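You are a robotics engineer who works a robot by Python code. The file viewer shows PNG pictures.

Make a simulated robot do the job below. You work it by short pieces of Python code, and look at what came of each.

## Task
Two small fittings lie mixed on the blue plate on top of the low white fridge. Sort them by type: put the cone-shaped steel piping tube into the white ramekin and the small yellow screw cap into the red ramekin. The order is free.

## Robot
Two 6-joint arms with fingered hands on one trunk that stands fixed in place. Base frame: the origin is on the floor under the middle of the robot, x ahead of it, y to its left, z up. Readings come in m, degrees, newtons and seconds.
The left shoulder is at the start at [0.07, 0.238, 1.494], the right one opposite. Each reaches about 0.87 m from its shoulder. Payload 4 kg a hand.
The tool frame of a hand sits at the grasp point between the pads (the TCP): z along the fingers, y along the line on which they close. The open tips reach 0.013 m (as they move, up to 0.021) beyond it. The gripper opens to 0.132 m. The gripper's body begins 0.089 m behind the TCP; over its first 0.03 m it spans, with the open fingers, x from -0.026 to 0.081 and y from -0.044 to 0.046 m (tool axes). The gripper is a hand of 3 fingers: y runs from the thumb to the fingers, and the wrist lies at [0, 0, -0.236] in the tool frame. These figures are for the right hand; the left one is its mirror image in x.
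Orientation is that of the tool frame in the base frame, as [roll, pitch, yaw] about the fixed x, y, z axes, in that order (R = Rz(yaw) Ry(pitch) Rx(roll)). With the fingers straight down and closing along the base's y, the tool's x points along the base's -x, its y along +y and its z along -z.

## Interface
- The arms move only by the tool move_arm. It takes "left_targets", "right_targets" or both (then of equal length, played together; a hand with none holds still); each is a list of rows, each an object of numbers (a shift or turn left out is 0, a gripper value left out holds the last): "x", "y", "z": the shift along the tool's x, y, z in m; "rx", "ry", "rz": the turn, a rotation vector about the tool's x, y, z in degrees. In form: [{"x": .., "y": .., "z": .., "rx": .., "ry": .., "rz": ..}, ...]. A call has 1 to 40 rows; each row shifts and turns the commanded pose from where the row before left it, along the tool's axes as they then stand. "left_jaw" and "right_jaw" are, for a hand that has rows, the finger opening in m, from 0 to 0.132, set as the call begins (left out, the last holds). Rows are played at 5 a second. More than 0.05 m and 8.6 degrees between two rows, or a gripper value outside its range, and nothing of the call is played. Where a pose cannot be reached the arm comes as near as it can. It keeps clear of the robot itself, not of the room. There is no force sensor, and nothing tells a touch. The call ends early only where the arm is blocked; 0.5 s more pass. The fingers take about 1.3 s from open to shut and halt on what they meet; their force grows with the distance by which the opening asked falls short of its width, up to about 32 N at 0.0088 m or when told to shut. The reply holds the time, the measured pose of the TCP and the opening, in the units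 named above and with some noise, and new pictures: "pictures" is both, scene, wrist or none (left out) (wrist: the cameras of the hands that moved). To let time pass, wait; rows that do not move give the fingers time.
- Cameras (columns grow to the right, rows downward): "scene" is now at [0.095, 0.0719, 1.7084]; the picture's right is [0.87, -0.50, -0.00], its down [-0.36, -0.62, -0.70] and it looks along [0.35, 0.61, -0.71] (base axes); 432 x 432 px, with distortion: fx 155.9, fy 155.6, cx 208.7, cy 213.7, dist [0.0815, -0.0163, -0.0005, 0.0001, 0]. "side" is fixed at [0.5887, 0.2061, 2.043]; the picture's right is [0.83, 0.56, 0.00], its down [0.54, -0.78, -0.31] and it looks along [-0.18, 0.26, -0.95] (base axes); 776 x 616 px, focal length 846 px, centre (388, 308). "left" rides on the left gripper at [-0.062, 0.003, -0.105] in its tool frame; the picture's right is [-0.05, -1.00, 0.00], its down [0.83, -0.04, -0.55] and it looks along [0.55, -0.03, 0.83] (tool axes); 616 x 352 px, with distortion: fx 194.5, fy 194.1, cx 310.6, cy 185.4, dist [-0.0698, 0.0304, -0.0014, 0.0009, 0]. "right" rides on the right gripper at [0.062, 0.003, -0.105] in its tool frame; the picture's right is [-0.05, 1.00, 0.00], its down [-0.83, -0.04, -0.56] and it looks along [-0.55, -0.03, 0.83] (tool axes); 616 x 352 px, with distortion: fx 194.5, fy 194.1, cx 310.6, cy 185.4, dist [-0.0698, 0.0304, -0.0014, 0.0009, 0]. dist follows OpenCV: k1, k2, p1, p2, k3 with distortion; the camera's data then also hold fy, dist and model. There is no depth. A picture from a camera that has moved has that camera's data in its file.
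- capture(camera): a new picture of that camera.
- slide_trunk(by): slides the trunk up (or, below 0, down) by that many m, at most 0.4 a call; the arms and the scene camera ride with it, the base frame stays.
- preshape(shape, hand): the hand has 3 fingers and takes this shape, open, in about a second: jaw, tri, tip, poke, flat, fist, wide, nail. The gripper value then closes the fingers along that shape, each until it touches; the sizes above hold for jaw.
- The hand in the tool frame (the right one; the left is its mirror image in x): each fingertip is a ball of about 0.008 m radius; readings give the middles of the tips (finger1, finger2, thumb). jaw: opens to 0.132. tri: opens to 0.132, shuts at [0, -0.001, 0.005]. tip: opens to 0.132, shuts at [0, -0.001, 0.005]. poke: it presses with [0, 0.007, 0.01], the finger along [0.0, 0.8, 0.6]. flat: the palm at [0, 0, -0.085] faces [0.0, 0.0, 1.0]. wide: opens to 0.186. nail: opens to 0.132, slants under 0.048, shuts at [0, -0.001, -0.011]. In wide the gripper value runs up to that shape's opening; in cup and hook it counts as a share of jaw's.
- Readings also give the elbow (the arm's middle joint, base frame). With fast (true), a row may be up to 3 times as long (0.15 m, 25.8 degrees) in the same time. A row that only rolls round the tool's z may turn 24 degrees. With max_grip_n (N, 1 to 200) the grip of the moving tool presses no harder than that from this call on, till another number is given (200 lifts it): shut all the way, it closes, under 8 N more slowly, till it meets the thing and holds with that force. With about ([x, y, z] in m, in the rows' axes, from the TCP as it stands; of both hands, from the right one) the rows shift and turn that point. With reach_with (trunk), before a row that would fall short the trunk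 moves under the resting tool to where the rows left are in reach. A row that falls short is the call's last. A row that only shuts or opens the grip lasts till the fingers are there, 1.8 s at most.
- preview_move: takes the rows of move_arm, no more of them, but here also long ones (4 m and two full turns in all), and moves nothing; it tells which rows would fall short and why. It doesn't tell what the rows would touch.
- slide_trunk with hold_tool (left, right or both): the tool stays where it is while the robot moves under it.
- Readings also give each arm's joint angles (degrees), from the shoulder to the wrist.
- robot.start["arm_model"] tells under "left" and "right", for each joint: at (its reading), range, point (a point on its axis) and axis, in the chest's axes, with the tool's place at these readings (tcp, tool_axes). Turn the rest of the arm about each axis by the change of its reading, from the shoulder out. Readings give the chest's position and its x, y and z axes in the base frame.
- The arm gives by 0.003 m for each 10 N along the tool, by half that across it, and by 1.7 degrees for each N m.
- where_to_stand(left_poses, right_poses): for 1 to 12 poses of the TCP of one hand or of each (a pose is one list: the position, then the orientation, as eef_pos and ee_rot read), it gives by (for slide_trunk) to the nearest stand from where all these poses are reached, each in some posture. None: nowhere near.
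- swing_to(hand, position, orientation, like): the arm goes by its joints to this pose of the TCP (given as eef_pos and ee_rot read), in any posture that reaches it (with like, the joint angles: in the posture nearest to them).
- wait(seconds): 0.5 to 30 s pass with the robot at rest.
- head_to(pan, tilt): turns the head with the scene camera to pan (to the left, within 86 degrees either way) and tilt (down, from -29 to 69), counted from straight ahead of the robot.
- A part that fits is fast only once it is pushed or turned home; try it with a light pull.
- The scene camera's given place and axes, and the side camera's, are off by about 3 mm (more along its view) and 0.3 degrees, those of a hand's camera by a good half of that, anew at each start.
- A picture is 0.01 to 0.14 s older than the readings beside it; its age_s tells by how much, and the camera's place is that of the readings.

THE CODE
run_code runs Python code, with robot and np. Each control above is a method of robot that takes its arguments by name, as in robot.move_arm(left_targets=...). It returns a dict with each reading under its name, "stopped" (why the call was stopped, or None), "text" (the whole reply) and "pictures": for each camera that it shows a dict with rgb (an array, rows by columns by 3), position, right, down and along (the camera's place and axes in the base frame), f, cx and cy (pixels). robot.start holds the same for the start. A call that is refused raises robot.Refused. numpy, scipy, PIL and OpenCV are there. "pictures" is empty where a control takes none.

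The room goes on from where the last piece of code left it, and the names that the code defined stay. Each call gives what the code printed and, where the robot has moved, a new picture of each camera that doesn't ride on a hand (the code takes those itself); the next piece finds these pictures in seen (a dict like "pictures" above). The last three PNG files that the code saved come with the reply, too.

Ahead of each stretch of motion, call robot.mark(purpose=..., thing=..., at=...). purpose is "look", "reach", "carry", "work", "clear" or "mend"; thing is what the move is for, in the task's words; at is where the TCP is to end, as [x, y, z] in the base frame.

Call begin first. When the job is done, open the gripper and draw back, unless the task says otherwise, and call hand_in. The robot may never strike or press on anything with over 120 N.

Request:
begin()

```text
The code runs in /workdir/runs/start0.
time_s: 0.0
left_eef_pos: [0.3571, 0.4713, 1.0718]
left_ee_rot: [-179.9, -0.1, -180.0]
left_finger_gap: 0.1318
left_shape: jaw
left_fingertips: [[-0.0126, 0.0737, 0.0049], [0.0118, 0.0738, 0.0055], [0.0005, -0.0753, 0.0042]]
left_joint angles: [-25.2, 78.9, 0.0, 110.8, -109.5, 70.3, -68.3]
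left_elbow: [0.0732, 0.5515, 1.4256]
right_eef_pos: [0.6574, -0.2365, 1.1593]
right_ee_rot: [-179.9, -0.1, 180.0]
right_finger_gap: 0.132
right_shape: jaw
right_fingertips: [[0.012, 0.0743, 0.0051], [-0.0124, 0.0742, 0.0057], [0.0001, -0.0747, 0.0045]]
right_joint angles: [53.2, 0.0, 0.0, 55.3, 0.0, -108.4, -90.0]
right_elbow: [0.3432, -0.2383, 1.3299]
trunk travel left (down, up): [-0.94, 0.0]
chest position: [0.0038, 0.0025, 1.4946]
chest axes: [[1.0, 0.0, -0.0026], [0.0, 1.0, -0.0011], [0.0026, 0.0011, 1.0]]
head pan, tilt: [59.9, 45.5]
at 0 s; pictures: scene, side
```

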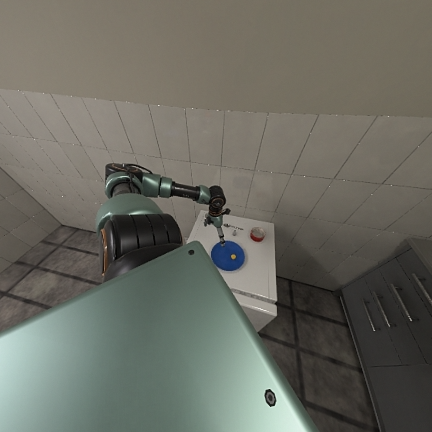

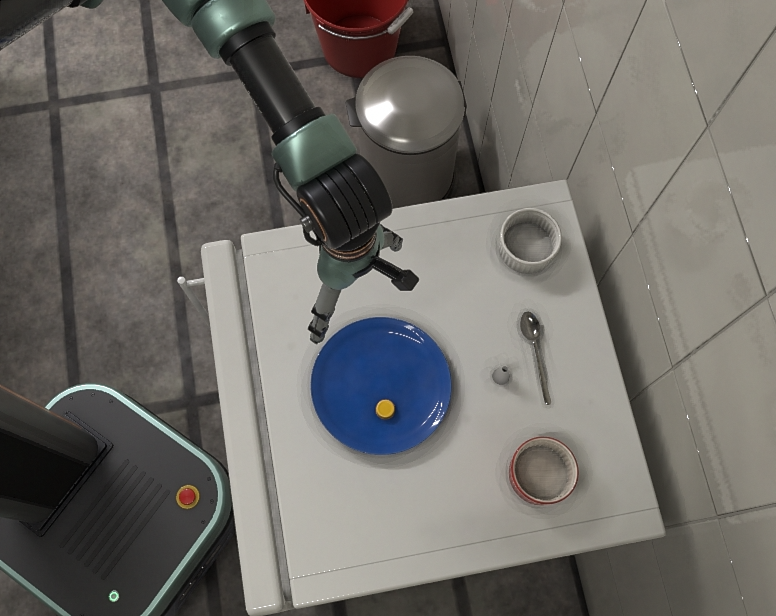

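```python
from PIL import Image
import cv2, json
print(robot.start.keys())
print(robot.start['arm_model'])
S=robot.start['pictures']
for k,v in S.items():
    print(k,{a:b for a,b in v.items() if a!='rgb'})
def crop(p,box,scale,name):
    im=Image.fromarray(p['rgb'] if isinstance(p,dict) else p).crop(box)
    im=im.resize((int(im.width*scale),int(im.height*scale)),Image.BICUBIC); im.save(name)
crop(S['side'],(290,190,600,520),3.5,'side_z.png')
crop(S['scene'],(180,195,290,305),9,'scene_z.png')
r=robot.capture(camera='left')
L0=r['pictures']['left']
print({a:b for a,b in L0.items() if a!='rgb'})
crop(L0,(0,0,616,352),2,'left0.png')
```

```text
dict_keys(['stopped', 'text', 'time_s', 'left_eef_pos', 'left_ee_rot', 'left_finger_gap', 'left_shape', 'left_fingertips', 'left_joint angles', 'left_elbow', 'right_eef_pos', 'right_ee_rot', 'right_finger_gap', 'right_shape', 'right_fingertips', 'right_joint angles', 'right_elbow', 'trunk travel left (down, up)', 'chest position', 'chest axes', 'head pan, tilt', 'pictures', 'arm_model'])
{'left': {'at': [-25.17, 78.88, 0.0, 110.81, -109.52, 70.33, -68.28], 'range': [[-66.0, 170.0], [-23.0, 147.0], [0.0, 0.0], [2.0, 144.0], [-164.0, 164.0], [-115.0, 115.0], [-172.0, 172.0]], 'point': [[0.0661, 0.1662, 0.0008], [0.0661, 0.236, 0.0009], [0.0583, 0.3304, -0.0158], [0.0671, 0.5506, -0.0675], [0.1629, 0.5429, -0.1105], [0.3508, 0.4682, -0.1821], [0.351, 0.4683, -0.2371]], 'axis': [[0.0, -1.0, -0.0011], [0.9062, 0.0005, -0.4229], [0.0, 0.0, 0.0], [-0.4149, -0.1919, -0.8894], [-0.8761, 0.3482, 0.3336], [0.3701, 0.929, 0.0025], [-0.0038, -0.0011, 1.0]], 'slides': [False, False, False, False, False, False, False], 'tcp': [0.3517, 0.4685, -0.4184], 'tool_axes': [[-1.0, 0.0001, -0.0038], [0.0001, 1.0, 0.0011], [0.0038, 0.0011, -1.0]]}, 'right':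 {'at': [53.24, 0.0, 0.0, 55.27, -0.02, -108.42, -90.03], 'range': [[-66.0, 170.0], [-23.0, 147.0], [0.0, 0.0], [2.0, 144.0], [-164.0, 164.0], [-115.0, 115.0], [-172.0, 172.0]], 'point': [[0.0661, -0.1695, 0.0004], [0.0661, -0.2393, 0.0003], [0.1433, -0.2393, -0.057], [0.3413, -0.2392, -0.1668], [0.4465, -0.2392, -0.1629], [0.6497, -0.2392, -0.0943], [0.6499, -0.2392, -0.1493]], 'axis': [[0.0, -1.0, -0.0011], [-0.5964, 0.0009, -0.8027], [0.0, 0.0, 0.0], [0.0, -1.0, -0.0011], [0.9475, -0.0004, 0.3198], [-0.0001, -1.0, -0.0008], [0.0041, 0.0008, -1.0]], 'slides': [False, False, False, False, False, False, False], 'tcp': [0.6507, -0.2391, -0.3306], 'tool_axes': [[-1.0, -0.0005, -0.0041], [-0.0005, 1.0, 0.0008], [0.0041, 0.0008, -1.0]]}}
scene {'position': array([0.095 , 0.0719, 1.7084]), 'right': array([ 0.8653, -0.5013, -0.0017]), 'down': array([-0.3592, -0.6177, -0.6996]), 'along': array([ 0.3497,  0.606 , -0.7145]), 'f': 155.9, 'cx': 208.7, 'cy': 213.7, 'fy': 155.6, 'dist': array([ 0.0815, -0.0163, -0.0005,  0.0001,  0.    ]), 'model': 'radial', 'age_s': 0.036}
right {'position': array([ 0.596 , -0.2326,  1.2646]), 'right': array([ 0.052 ,  0.9987, -0.0035]), 'down': array([ 0.8309, -0.0413,  0.5547]), 'along': array([ 0.5538, -0.0318, -0.832 ]), 'f': 194.5, 'cx': 310.6, 'cy': 185.4, 'fy': 194.1, 'dist': array([-0.0698,  0.0304, -0.0014,  0.0009,  0.    ]), 'model': 'radial', 'age_s': 0.048}
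left {'position': array([0.4184, 0.4744, 1.1776]), 'right': array([ 0.0507, -0.9988,  0.001 ]), 'down': array([-0.8299, -0.0416,  0.5565]), 'along': array([-0.5558, -0.0291, -0.8308]), 'f': 194.5, 'cx': 310.6, 'cy': 185.4, 'fy': 194.1, 'dist': array([-0.0698,  0.0304, -0.0014,  0.0009,  0.    ]), 'model': 'radial', 'age_s': 0.043}
side {'position': array([0.5887, 0.2061, 2.043 ]), 'right': array([0.8256, 0.5642, 0.    ]), 'down': array([ 0.5358, -0.784 , -0.3135]), 'along': array([-0.1769,  0.2588, -0.9496]), 'f': 846.2, 'cx': 388.0, 'cy': 308.0, 'age_s': 0.12}
{'position': array([0.4184, 0.4744, 1.1776]), 'right': array([ 0.0507, -0.9988,  0.001 ]), 'down': array([-0.8299, -0.0416,  0.5565]), 'along': array([-0.5558, -0.0291, -0.8308]), 'f': 194.5, 'cx': 310.6, 'cy': 185.4, 'fy': 194.1, 'dist': array([-0.0698,  0.0304, -0.0014,  0.0009,  0.    ]), 'model': 'radial', 'age_s': 0.043}
at 0 s; pictures: side_z.png, scene_z.png, left0.png
```

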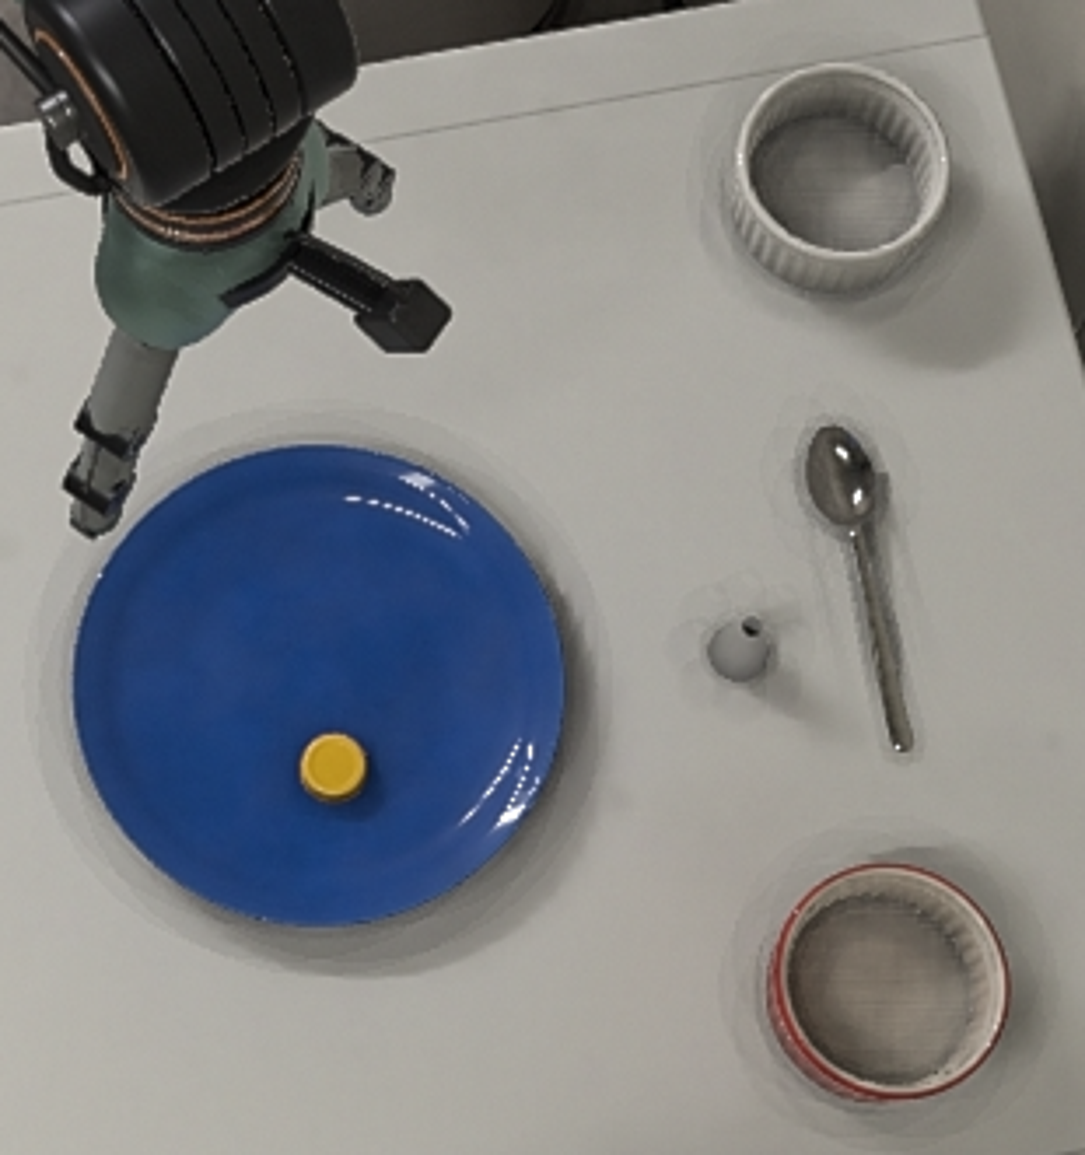

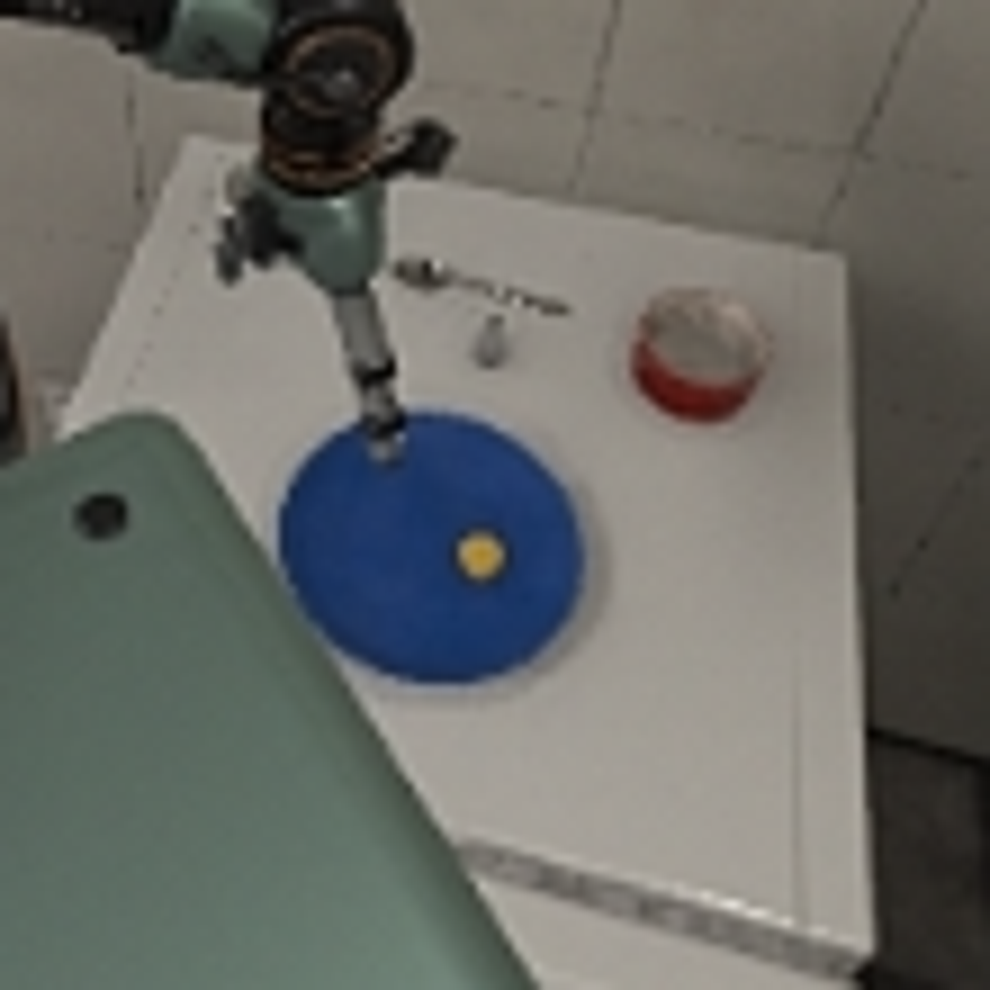

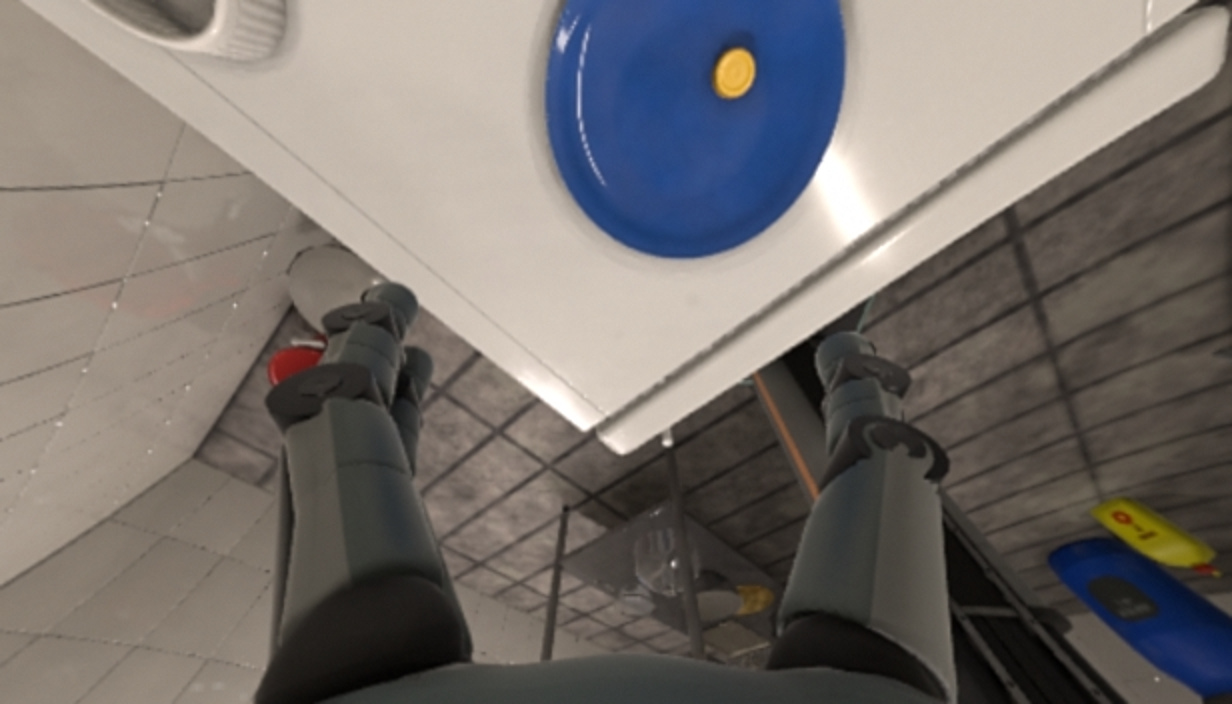

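```python
from scipy.spatial.transform import Rotation as Rot
from scipy.optimize import least_squares
def Kof(p):
    return np.array([[p['f'],0,p['cx']],[0,p.get('fy',p['f']),p['cy']],[0,0,1.]]), np.array(p.get('dist',np.zeros(5)),float)
def ray(p,u,v):
    K,D=Kof(p)
    x,y=cv2.undistortPointsIter(np.array([[[u,v]]],float),K,D,None,None,(cv2.TERM_CRITERIA_COUNT|cv2.TERM_CRITERIA_EPS,100,1e-9))[0,0]
    d=x*np.array(p['right'])+y*np.array(p['down'])+np.array(p['along'])
    return np.array(p['position']),d/np.linalg.norm(d)
def proj(p,P):
    P=np.atleast_2d(P)-np.array(p['position'])
    c=np.stack([P@p['right'],P@p['down'],P@p['along']],1)
    K,D=Kof(p)
    return cv2.projectPoints(c,np.zeros(3),np.zeros(3),K,D)[0][:,0,:]
def onz(p,u,v,z):
    o,d=ray(p,u,v); return o+d*(z-o[2])/d[2]
def tri(obs):
    A=np.zeros((3,3));b=np.zeros(3);rs=[]
    for p,u,v in obs:
        o,d=ray(p,u,v);M=np.eye(3)-np.outer(d,d);A+=M;b+=M@o;rs.append((o,M))
    X=np.linalg.solve(A,b)
    return X,[float(np.linalg.norm(M@(X-o))) for o,M in rs]
def ycent(p,box=None):
    a=p['rgb'].astype(int)
    m=(a[...,0]>140)&(a[...,1]>110)&(a[...,0]-a[...,2]>70)
    if box:
        mm=np.zeros_like(m);mm[box[1]:box[3],box[0]:box[2]]=1;m&=mm
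    v,u=np.nonzero(m);return u.mean(),v.mean(),len(u),u.min(),u.max(),v.min(),v.max()
sd,sc=S['side'],S['scene']
a=ycent(sd,(360,385,410,430));b=ycent(sc,(225,250,245,265));c=ycent(L0,(340,10,390,60))
print(a,b,c)
print('cap',tri([(sd,*a[:2]),(sc,*b[:2]),(L0,*c[:2])]),tri([(sd,*a[:2]),(L0,*c[:2])]))
# fridge corner near-left
print('corner',tri([(sd,241.5,235),(L0,303,209)]))
crop(sd,(480,350,525,395),20,'a.png')
crop(sd,(362,387,407,432),20,'b.png')
crop(L0,(345,12,390,57),20,'c.png')
```

```text
(np.float64(384.71008403361344), np.float64(408.16386554621846), 238, np.int64(376), np.int64(393), np.int64(400), np.int64(416)) (np.float64(233.0), np.float64(256.2857142857143), 7, np.int64(232), np.int64(234), np.int64(255), np.int64(257)) (np.float64(366.9584487534626), np.float64(36.202216066481995), 361, np.int64(358), np.int64(376), np.int64(25), np.int64(48))
cap (array([0.44910166, 0.40277215, 0.873952  ]), [0.0028675015204456147, 0.002172099701370532, 0.002970387950133699]) (array([0.44826567, 0.40176062, 0.8619861 ]), [0.0008664403465293998, 0.0008664403465292381])
corner (array([0.12326167, 0.48873013, 0.84859437]), [0.014767047871051446, 0.014767047871051306])
at 0 s; pictures: a.png, b.png, c.png
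```

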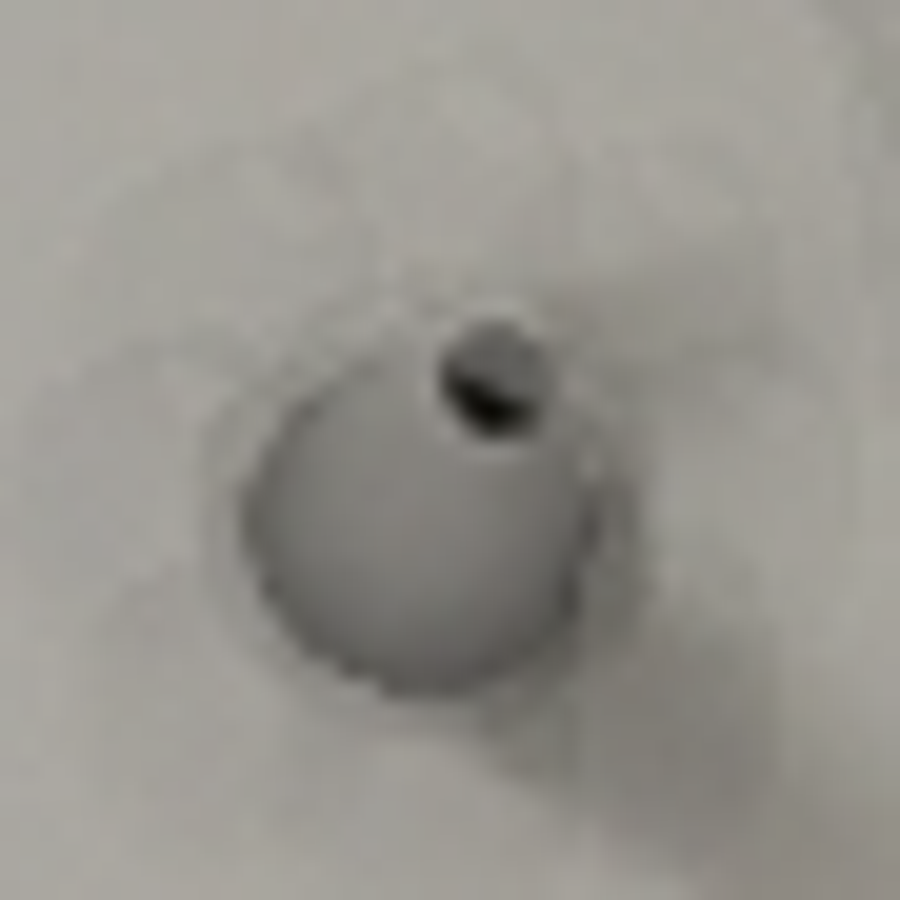

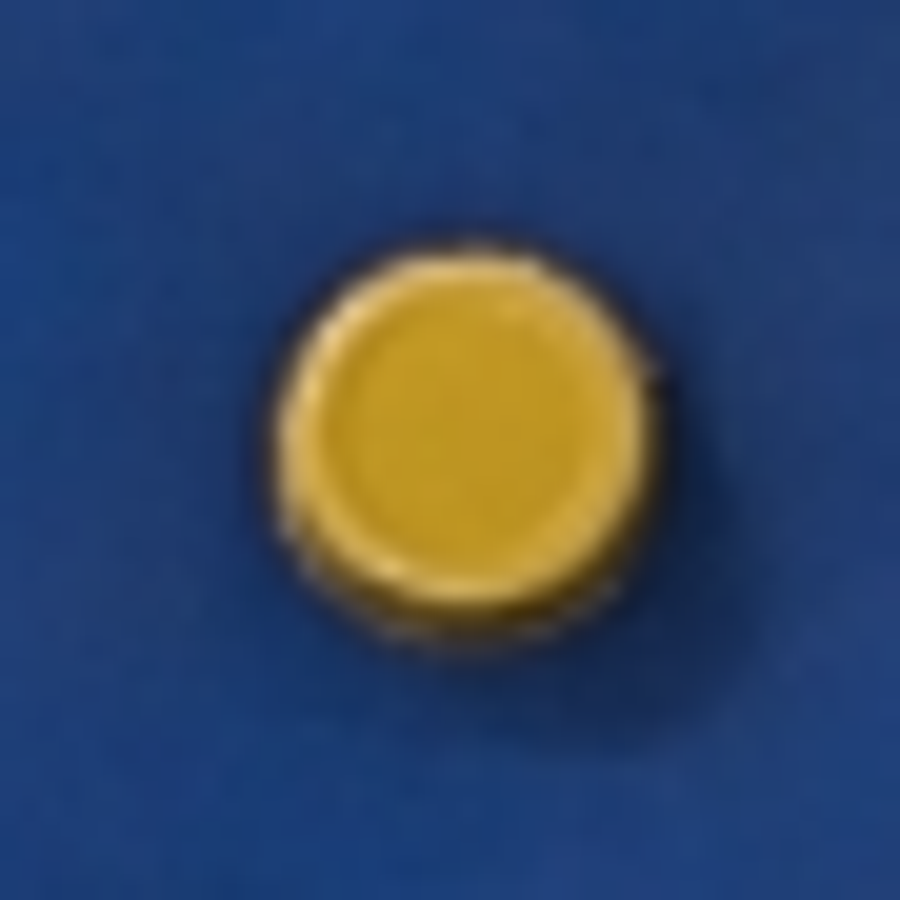

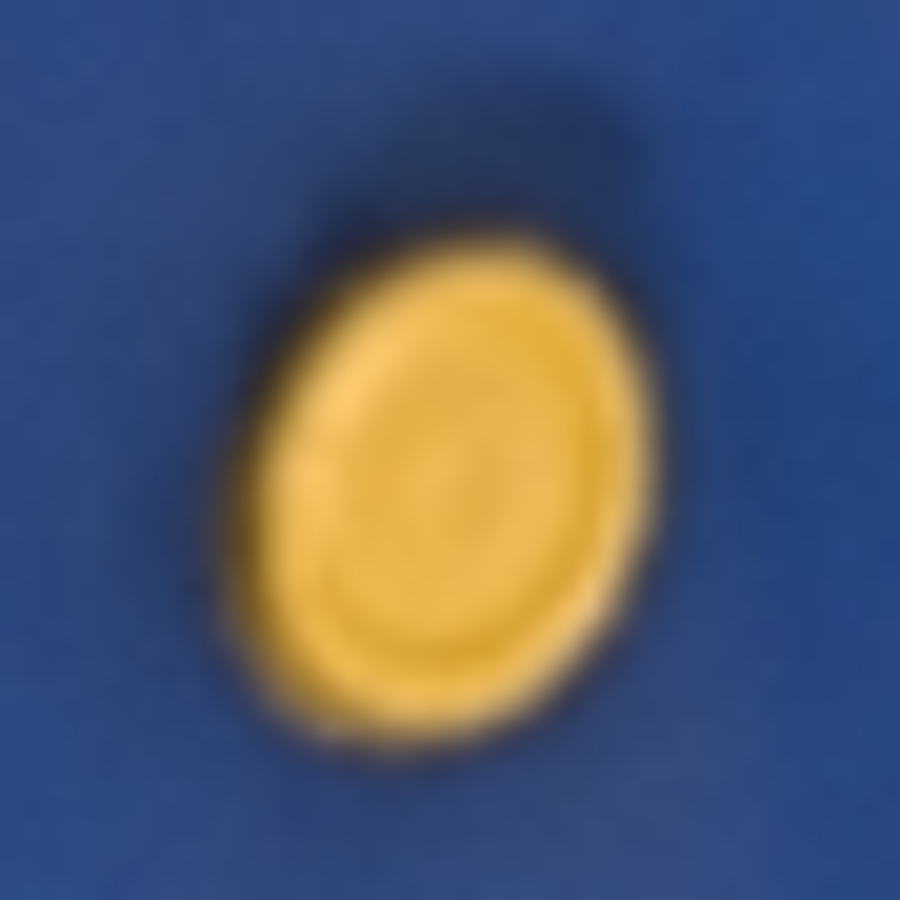

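```python
def bluemask(p):
    a=p['rgb'].astype(int); return ((a[...,2]-a[...,0])>25).astype(np.uint8)
def contour(m,seed):
    n,lab=cv2.connectedComponents(m)
    mm=(lab==lab[seed[1],seed[0]]).astype(np.uint8)
    cs,_=cv2.findContours(mm,cv2.RETR_EXTERNAL,cv2.CHAIN_APPROX_NONE)
    return max(cs,key=len)[:,0,:].astype(float)
cs=contour(bluemask(sd),(380,370)); cl=contour(bluemask(L0),(330,60)); cl=cl[cl[:,1]>2]
cc=contour(bluemask(sc),(225,258))
def rays(p,pts): 
    return np.array(p['position']),np.array([ray(p,u,v)[1] for u,v in pts])
def circfit(sets,x0):
    def res(x):
        out=[]
        for o,d in sets:
            P=o+d*((x[2]-o[2])/d[:,2])[:,None]
            out.append(np.hypot(P[:,0]-x[0],P[:,1]-x[1])-x[3])
        return np.concatenate(out)
    s=least_squares(res,x0,loss='soft_l1',f_scale=0.001);return s.x,np.std(s.fun)
print('plate',circfit([rays(sd,cs),rays(L0,cl)],[0.42,0.43,0.87,0.1]))
print('plate',circfit([rays(sd,cs),rays(sc,cc)],[0.42,0.43,0.87,0.1]))
for z in (0.84,0.85,0.86):
    print(z,'cone base',onz(sd,500.6,375.8,z),'corner',onz(sd,241.5,235,z),onz(L0,303,209,z))
    print('  fridge',onz(sd,567,181,z),onz(sd,664,534,z),onz(sd,291,606,z))
print('cone tri',tri([(sd,500.6,375.8),(sc,180+490/9-.5,195+352/9-.5)]))
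print('red rim',tri([(sd,544.5,469.5),(sc,180+703/9-.5,195+337/9-.5)]))
crop(L0,(270,180,340,240),14,'a.png')
crop(sd,(195,220,265,280),14,'b.png')
crop(sd,(485,195,575,290),10,'c.png')
```

```text
plate (array([0.4243532 , 0.42686099, 0.86710483, 0.09957386]), np.float64(0.0007719166585600364))
plate (array([0.42686645, 0.42447093, 0.88180287, 0.09817374]), np.float64(0.003471880906477029))
0.84 cone base [0.55894178 0.54064191 0.84      ] corner [0.11136762 0.50439482 0.84      ] [0.12689833 0.47658384 0.84      ]
  fridge [0.4785073 0.866964  0.84     ] [0.86284621 0.47786352 0.84      ] [0.49467345 0.11307228 0.84      ]
0.85 cone base [0.55918914 0.53786101 0.85      ] corner [0.11533547 0.50191523 0.85      ] [0.13553286 0.47651916 0.85      ]
  fridge [0.47942328 0.86147053 0.85      ] [0.86056735 0.47560447 0.85      ] [0.49545505 0.11384558 0.85      ]
0.86 cone base [0.55943651 0.53508011 0.86      ] corner [0.11930332 0.49943564 0.86      ] [0.14416739 0.47645447 0.86      ]
  fridge [0.48033926 0.85597707 0.86      ] [0.8582885  0.47334542 0.86      ] [0.49623665 0.11461887 0.86      ]
cone tri (array([0.55854921, 0.53494138, 0.86942539]), [0.0026342497038979603, 0.0026342497038979278])
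red rim (array([0.67535457, 0.44889272, 0.90847781]), [0.0029700946549848, 0.002970094654984963])
at 0 s; pictures: a.png, b.png, c.png
```

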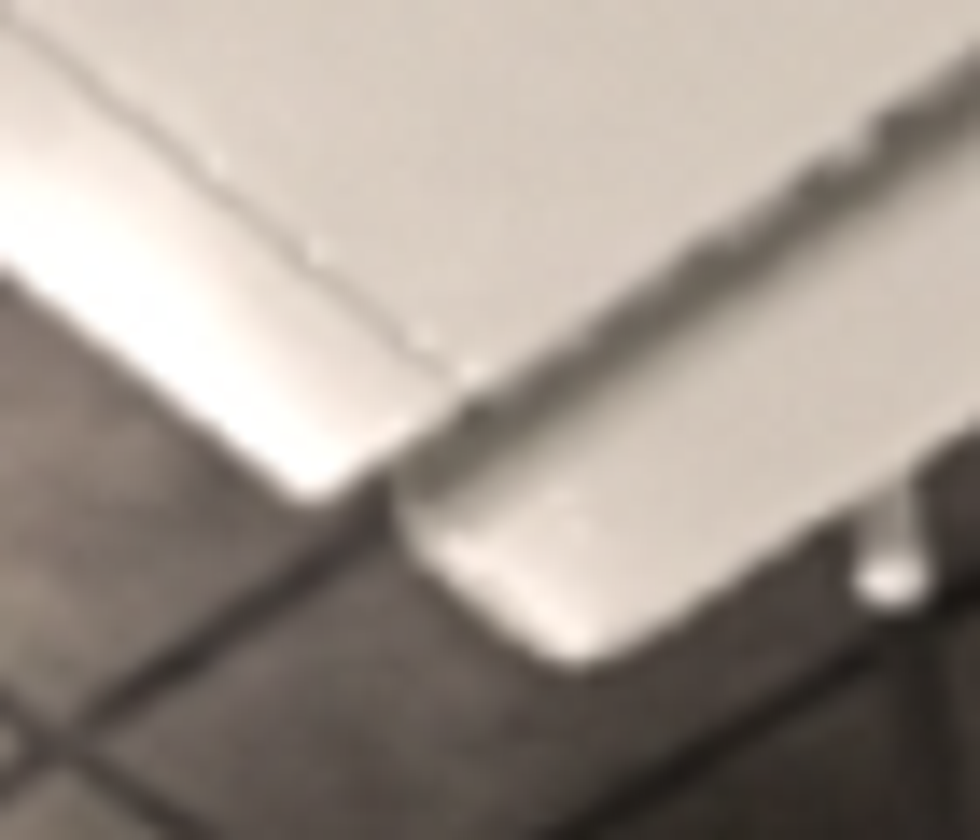

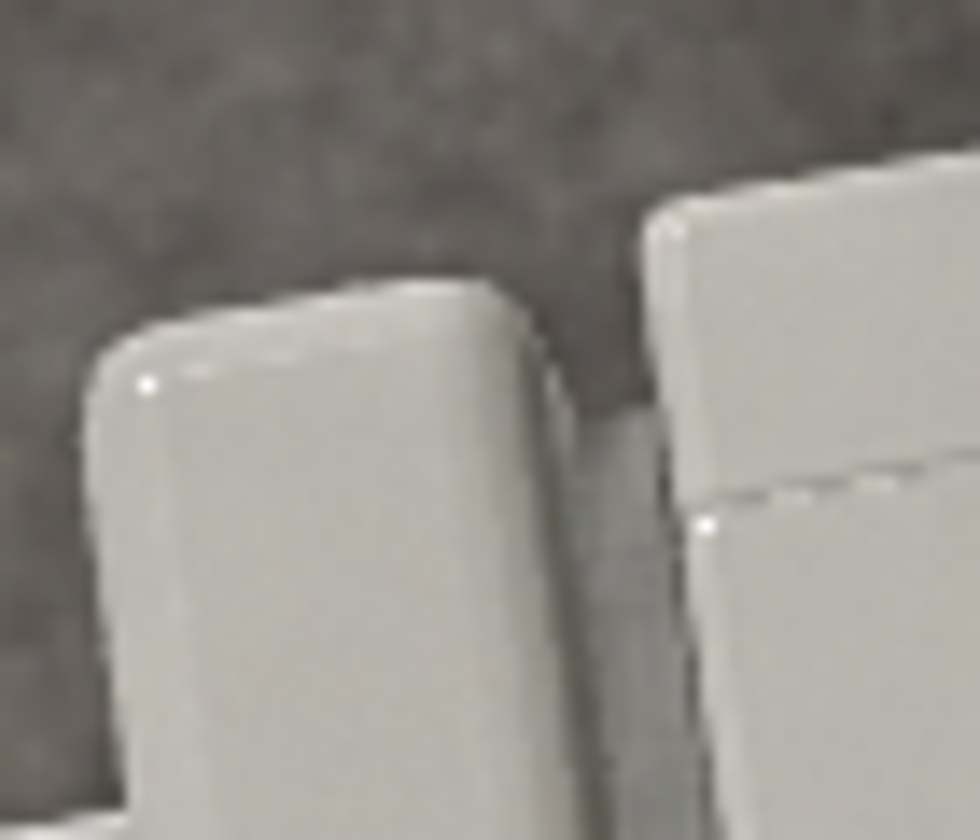

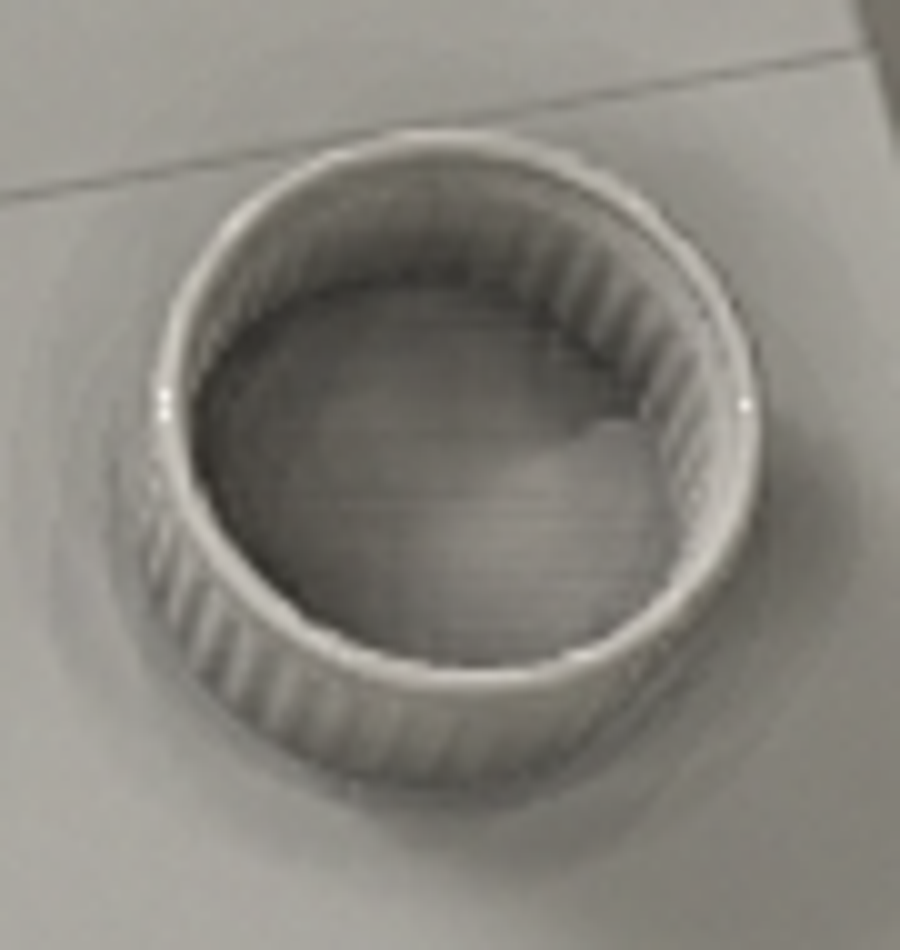

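```python
print(tri([(sd,195+688/14-.5,220+507/14-.5),(L0,270+475/14-.5,180+398/14-.5)]))
print(tri([(sd,195+652/14-.5,220+212/14-.5),(L0,270+305/14-.5,180+500/14-.5)]))
print(tri([(sd,195+105/14-.5,220+355/14-.5),(L0,270+580/14-.5,180+660/14-.5)]))
# white ramekin rim outer pts
w=[(158,410),(440,127),(760,420),(480,690),(235,208),(660,208),(690,610),(250,605)]
w=[(485+u/10-.5,195+v/10-.5) for u,v in w]
for z in (0.885,0.895,0.905):
    P=np.array([onz(sd,u,v,z) for u,v in w])
    s=least_squares(lambda x:np.hypot(P[:,0]-x[0],P[:,1]-x[1])-x[2],[0.5,0.7,0.04]);print(z,s.x)
wb=[(150,580),(200,675),(300,755),(430,792),(560,765),(660,690)]
wb=[(485+u/10-.5,195+v/10-.5) for u,v in wb]
P=np.array([onz(sd,u,v,0.85) for u,v in wb])
s=least_squares(lambda x:np.hypot(P[:,0]-x[0],P[:,1]-x[1])-x[2],[0.5,0.7,0.04]);print('base',s.x)
for z in (0.87,0.88,0.885,0.89,0.90): print('cone tip',z,onz(sd,480+495/20-.5,350+380/20-.5,z))
print(onz(sd,480+245/20-.5,350+520/20-.5,.85),onz(sd,480+598/20-.5,350+520/20-.5,.85),onz(sd,480+420/20-.5,350+700/20-.5,.85))
crop(sd,(495,422,595,522),9,'c.png')
crop(L0,(0,0,170,70),7,'a.png')
crop(sc,(222,218,272,248),22,'b.png')
```

```text
(array([0.13942396, 0.47602347, 0.85120876]), [0.0004270296273858763, 0.00042702962738593194])
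(array([0.11347238, 0.50266891, 0.84765493]), [7.236247376956906e-05, 7.23624737694029e-05])
(array([0.07238412, 0.45621757, 0.84178159]), [0.000602053561515406, 0.0006020535615153216])
0.885 [0.48319397 0.73482685 0.04515769]
0.895 [0.48410507 0.73026099 0.04476773]
0.905 [0.48501618 0.72569512 0.04437777]
base [0.48590062 0.73164386 0.0434405 ]
cone tip 0.87 [0.55832264 0.54430555 0.87      ]
cone tip 0.88 [0.55858161 0.5414223  0.88      ]
cone tip 0.885 [0.5587111  0.53998067 0.885     ]
cone tip 0.89 [0.55884058 0.53853905 0.89      ]
cone tip 0.9 [0.55909956 0.53565579 0.9       ]
[0.54838385 0.53101614 0.85      ] [0.56946295 0.54542121 0.85      ] [0.5658875  0.52685315 0.85      ]
at 0 s; pictures: c.png, a.png, b.png
```

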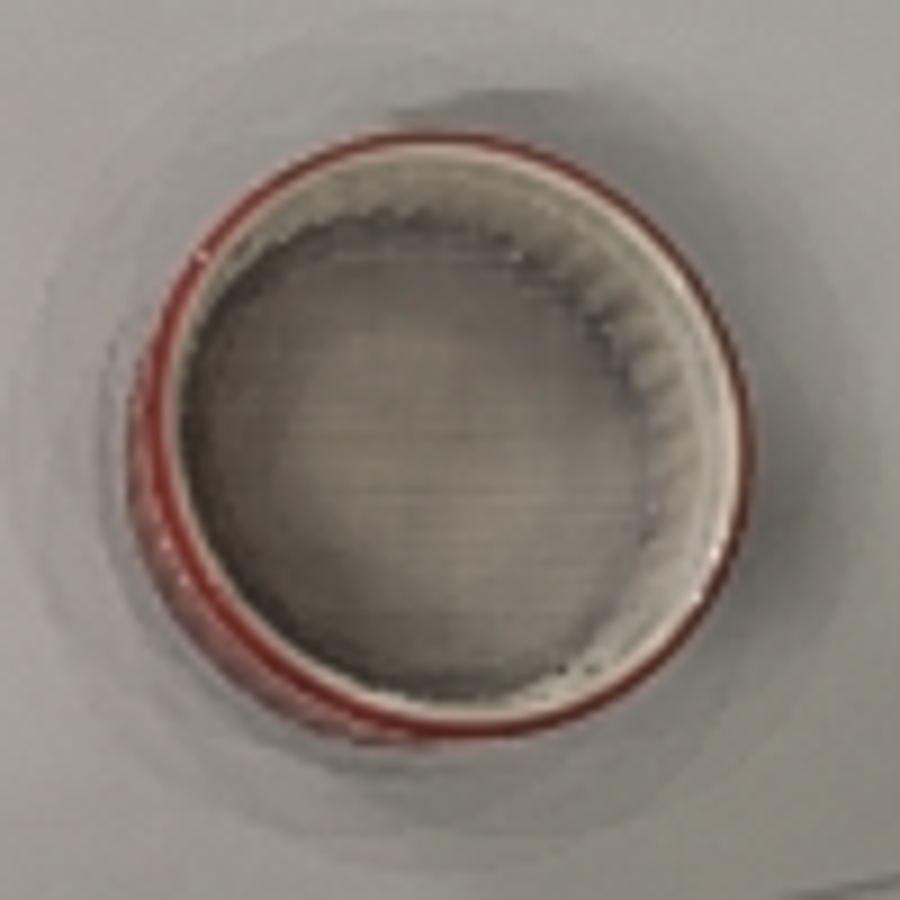

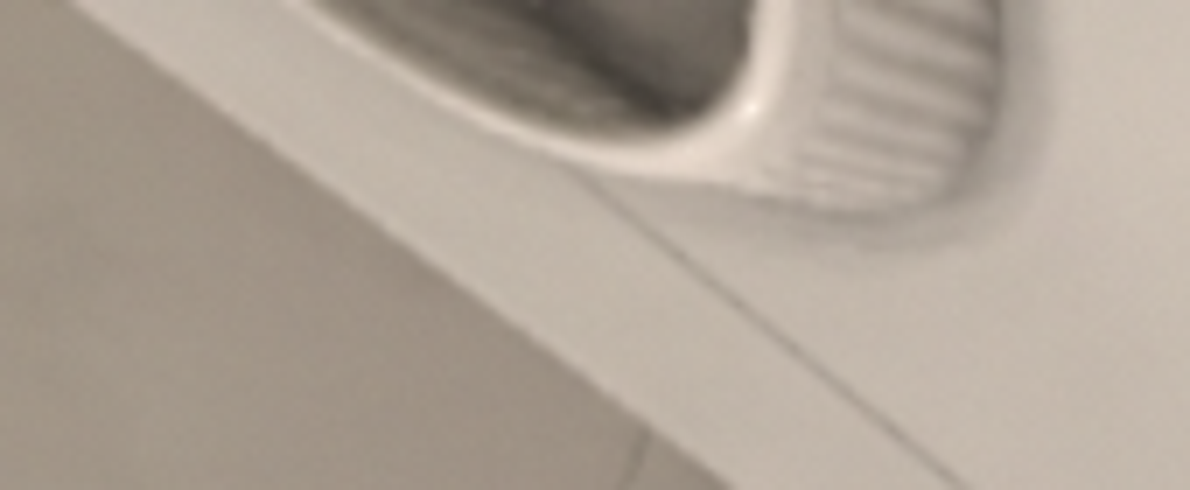

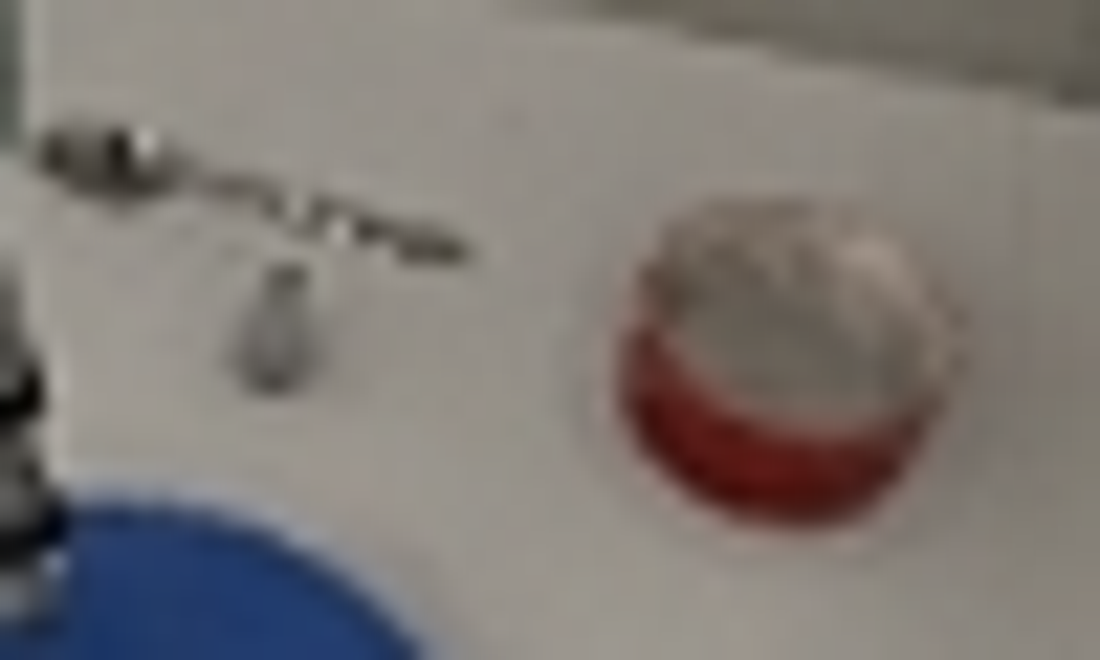

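```python
rr=[(143,440),(430,130),(753,440),(470,742),(225,215),(670,230),(680,635),(240,655)]
rr=[(495+u/9-.5,422+v/9-.5) for u,v in rr]
for z in (0.885,0.895,0.905):
    P=np.array([onz(sd,u,v,z) for u,v in rr])
    s=least_squares(lambda x:np.hypot(P[:,0]-x[0],P[:,1]-x[1])-x[2],[0.6,0.4,0.04]);print(z,s.x)
AM=robot.start['arm_model']['left']
CH=np.array(robot.start['chest position']);CA=np.array(robot.start['chest axes']).T
def fk(q,dz=0):
    T=np.eye(4);pts=[]
    for i in range(7):
        ax=np.array(AM['axis'][i]);p=np.array(AM['point'][i])
        pts.append((T@np.r_[p,1])[:3])
        if np.linalg.norm(ax)<.5: continue
        R=Rot.from_rotvec(ax/np.linalg.norm(ax)*np.radians(q[i]-AM['at'][i])).as_matrix()
        M=np.eye(4);M[:3,:3]=R;M[:3,3]=p-R@p;T=T@M
    tcp=(T@np.r_[AM['tcp'],1])[:3];R=T[:3,:3]@np.array(AM['tool_axes']).T
    w=lambda p:CH+[0,0,dz]+CA@p
    return w(tcp),CA@R,[w(p) for p in pts]
idx=[0,1,3,4,5,6]
def ik(p,R,dz,q0):
    def f(x):
        q=np.zeros(7);q[idx]=x;t,Rm,_=fk(q,dz)
        return np.r_[t-p,0.3*Rot.from_matrix(Rm@R.T).as_rotvec()]
    rg=np.array(AM['range'])[idx]
    s=least_squares(f,np.clip(np.array(q0)[idx],rg[:,0]+.01,rg[:,1]-.01),bounds=(rg[:,0],rg[:,1]))
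    q=np.zeros(7);q[idx]=s.x;return q,np.linalg.norm(s.fun),fk(q,dz)[2][3]
R0=np.diag([-1.,1,-1])
def ori(yaw,tilt=0):  # fingers lean away along yaw direction
    return Rot.from_euler('z',yaw,degrees=True).as_matrix()@Rot.from_euler('y',-tilt,degrees=True).as_matrix()@R0
print(ori(20,12)[:,2], fk(AM['at'])[0])
poses={'start':([0.357,0.471,1.072],ori(0)),'precap':([0.448,0.402,0.93],ori(15)),'cap':([0.448,0.402,0.868],ori(15)),
'redtop':([0.676,0.452,0.93],ori(19,12)),'red':([0.676,0.452,0.872],ori(19,12)),'cone':([0.559,0.538,0.87],ori(32,8)),'whitetop':([0.4845,0.73,0.94],ori(50,12)),'white':([0.4845,0.73,0.875],ori(50,12))}
np.set_printoptions(precision=4,suppress=True)
for dz in (-0.15,-0.2,-0.25,-0.3):
    print('dz',dz);q=AM['at']
    for k,(p,R) in poses.items():
        q,e,el=ik(np.array(p),R,dz,q);print('  ',k,q.round(0),round(e,4),el.round(3))
print('cabinet',onz(sc,340,290,0),onz(sc,377,431,0))
crop(S['right'],(0,0,616,352),2,'a.png')
```

```text
0.885 [0.67770565 0.45090347 0.04585933]
0.895 [0.67693703 0.44878945 0.04546331]
0.905 [0.67616842 0.44667543 0.04506729]
[ 0.19537308  0.07110999 -0.9781476 ] [0.35441216 0.47053976 1.07477023]
dz -0.15
   start [ -7.  90.   0. 114. -93.  88. -66.] 0.0337 [0.1   0.559 1.341]
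   precap [   9.   35.    0.  101. -144.  108.  -68.] 0.0 [0.141 0.421 1.09 ]
   cap [   7.   30.    0.   94. -150.  100.  -73.] 0.0 [0.133 0.398 1.073]
   redtop [  49.   22.    0.   43. -164.   81.  -87.] 0.0163 [0.313 0.356 1.17 ]
   red [  50.   20.    0.   30. -164.   69.  -90.] 0.0201 [0.32  0.349 1.176]
   cone [  31.   32.    0.   55. -155.   83.  -76.] 0.0 [0.235 0.41  1.129]
   whitetop [  36.   51.    0.   40. -144.   77.  -77.] 0.0 [0.212 0.488 1.2  ]
   white [  50.   45.    0.   11. -152.   61.  -87.] 0.0011 [0.263 0.467 1.225]
dz -0.2
   start [  2.  90.   0. 114. -89.  96. -66.] 0.0352 [0.1   0.559 1.296]
   precap [  12.   38.    0.  106. -138.  114.  -64.] 0.0 [0.153 0.437 1.056]
   cap [   8.   34.    0.  100. -145.  107.  -69.] 0.0 [0.139 0.417 1.036]
   redtop [  50.   22.    0.   50. -164.   89.  -86.] 0.0144 [0.315 0.361 1.125]
   red [  49.   21.    0.   42. -164.   79.  -87.] 0.0167 [0.314 0.355 1.12 ]
   cone [  31.   35.    0.   63. -152.   90.  -73.] 0.0 [0.23  0.423 1.085]
   whitetop [  35.   55.    0.   47. -141.   84.  -74.] 0.0 [0.201 0.5   1.161]
   white [  37.   50.    0.   36. -145.   75.  -78.] 0.0 [0.218 0.484 1.148]
dz -0.25
   start [ 12.  90.   0. 114. -85. 104. -66.] 0.0306 [0.099 0.559 1.251]
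   precap [  14.   46.    0.  110. -128.  115.  -58.] 0.0132 [0.151 0.47  1.036]
   cap [  11.   37.    0.  105. -140.  113.  -65.] 0.0 [0.15  0.434 1.002]
   redtop [  52.   23.    0.   55. -164.   96.  -85.] 0.0141 [0.32  0.365 1.087]
   red [  49.   22.    0.   49. -164.   88.  -86.] 0.0146 [0.314 0.36  1.074]
   cone [  33.   38.    0.   69. -150.   97.  -72.] 0.0 [0.232 0.434 1.047]
   whitetop [  37.   57.    0.   52. -141.   91.  -73.] 0.0 [0.199 0.508 1.126]
   white [  35.   54.    0.   45. -142.   82.  -74.] 0.0 [0.204 0.497 1.107]
dz -0.3
   start [ 21.  90.   0. 113. -81. 111. -65.] 0.0199 [0.098 0.559 1.206]
   precap [  16.   54.    0.  114. -117.  115.  -53.] 0.024 [0.15  0.498 1.022]
   cap [  13.   44.    0.  109. -130.  115.  -60.] 0.0101 [0.152 0.462 0.978]
   redtop [  55.   24.    0.   58. -164.  102.  -85.] 0.0155 [0.328 0.368 1.053]
   red [  51.   23.    0.   54. -164.   95.  -85.] 0.014 [0.319 0.364 1.035]
   cone [  36.   39.    0.   73. -149.  104.  -71.] 0.0 [0.238 0.442 1.011]
   whitetop [  42.   59.    0.   54. -142.   97.  -73.] 0.0 [0.204 0.512 1.092]
   white [  37.   57.    0.   51. -141.   89.  -73.] 0.0 [0.199 0.506 1.071]
cabinet [ 1.5269 -0.0596  0.    ] [ 0.885  -0.6414  0.    ]
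at 0 s; pictures: a.png
```

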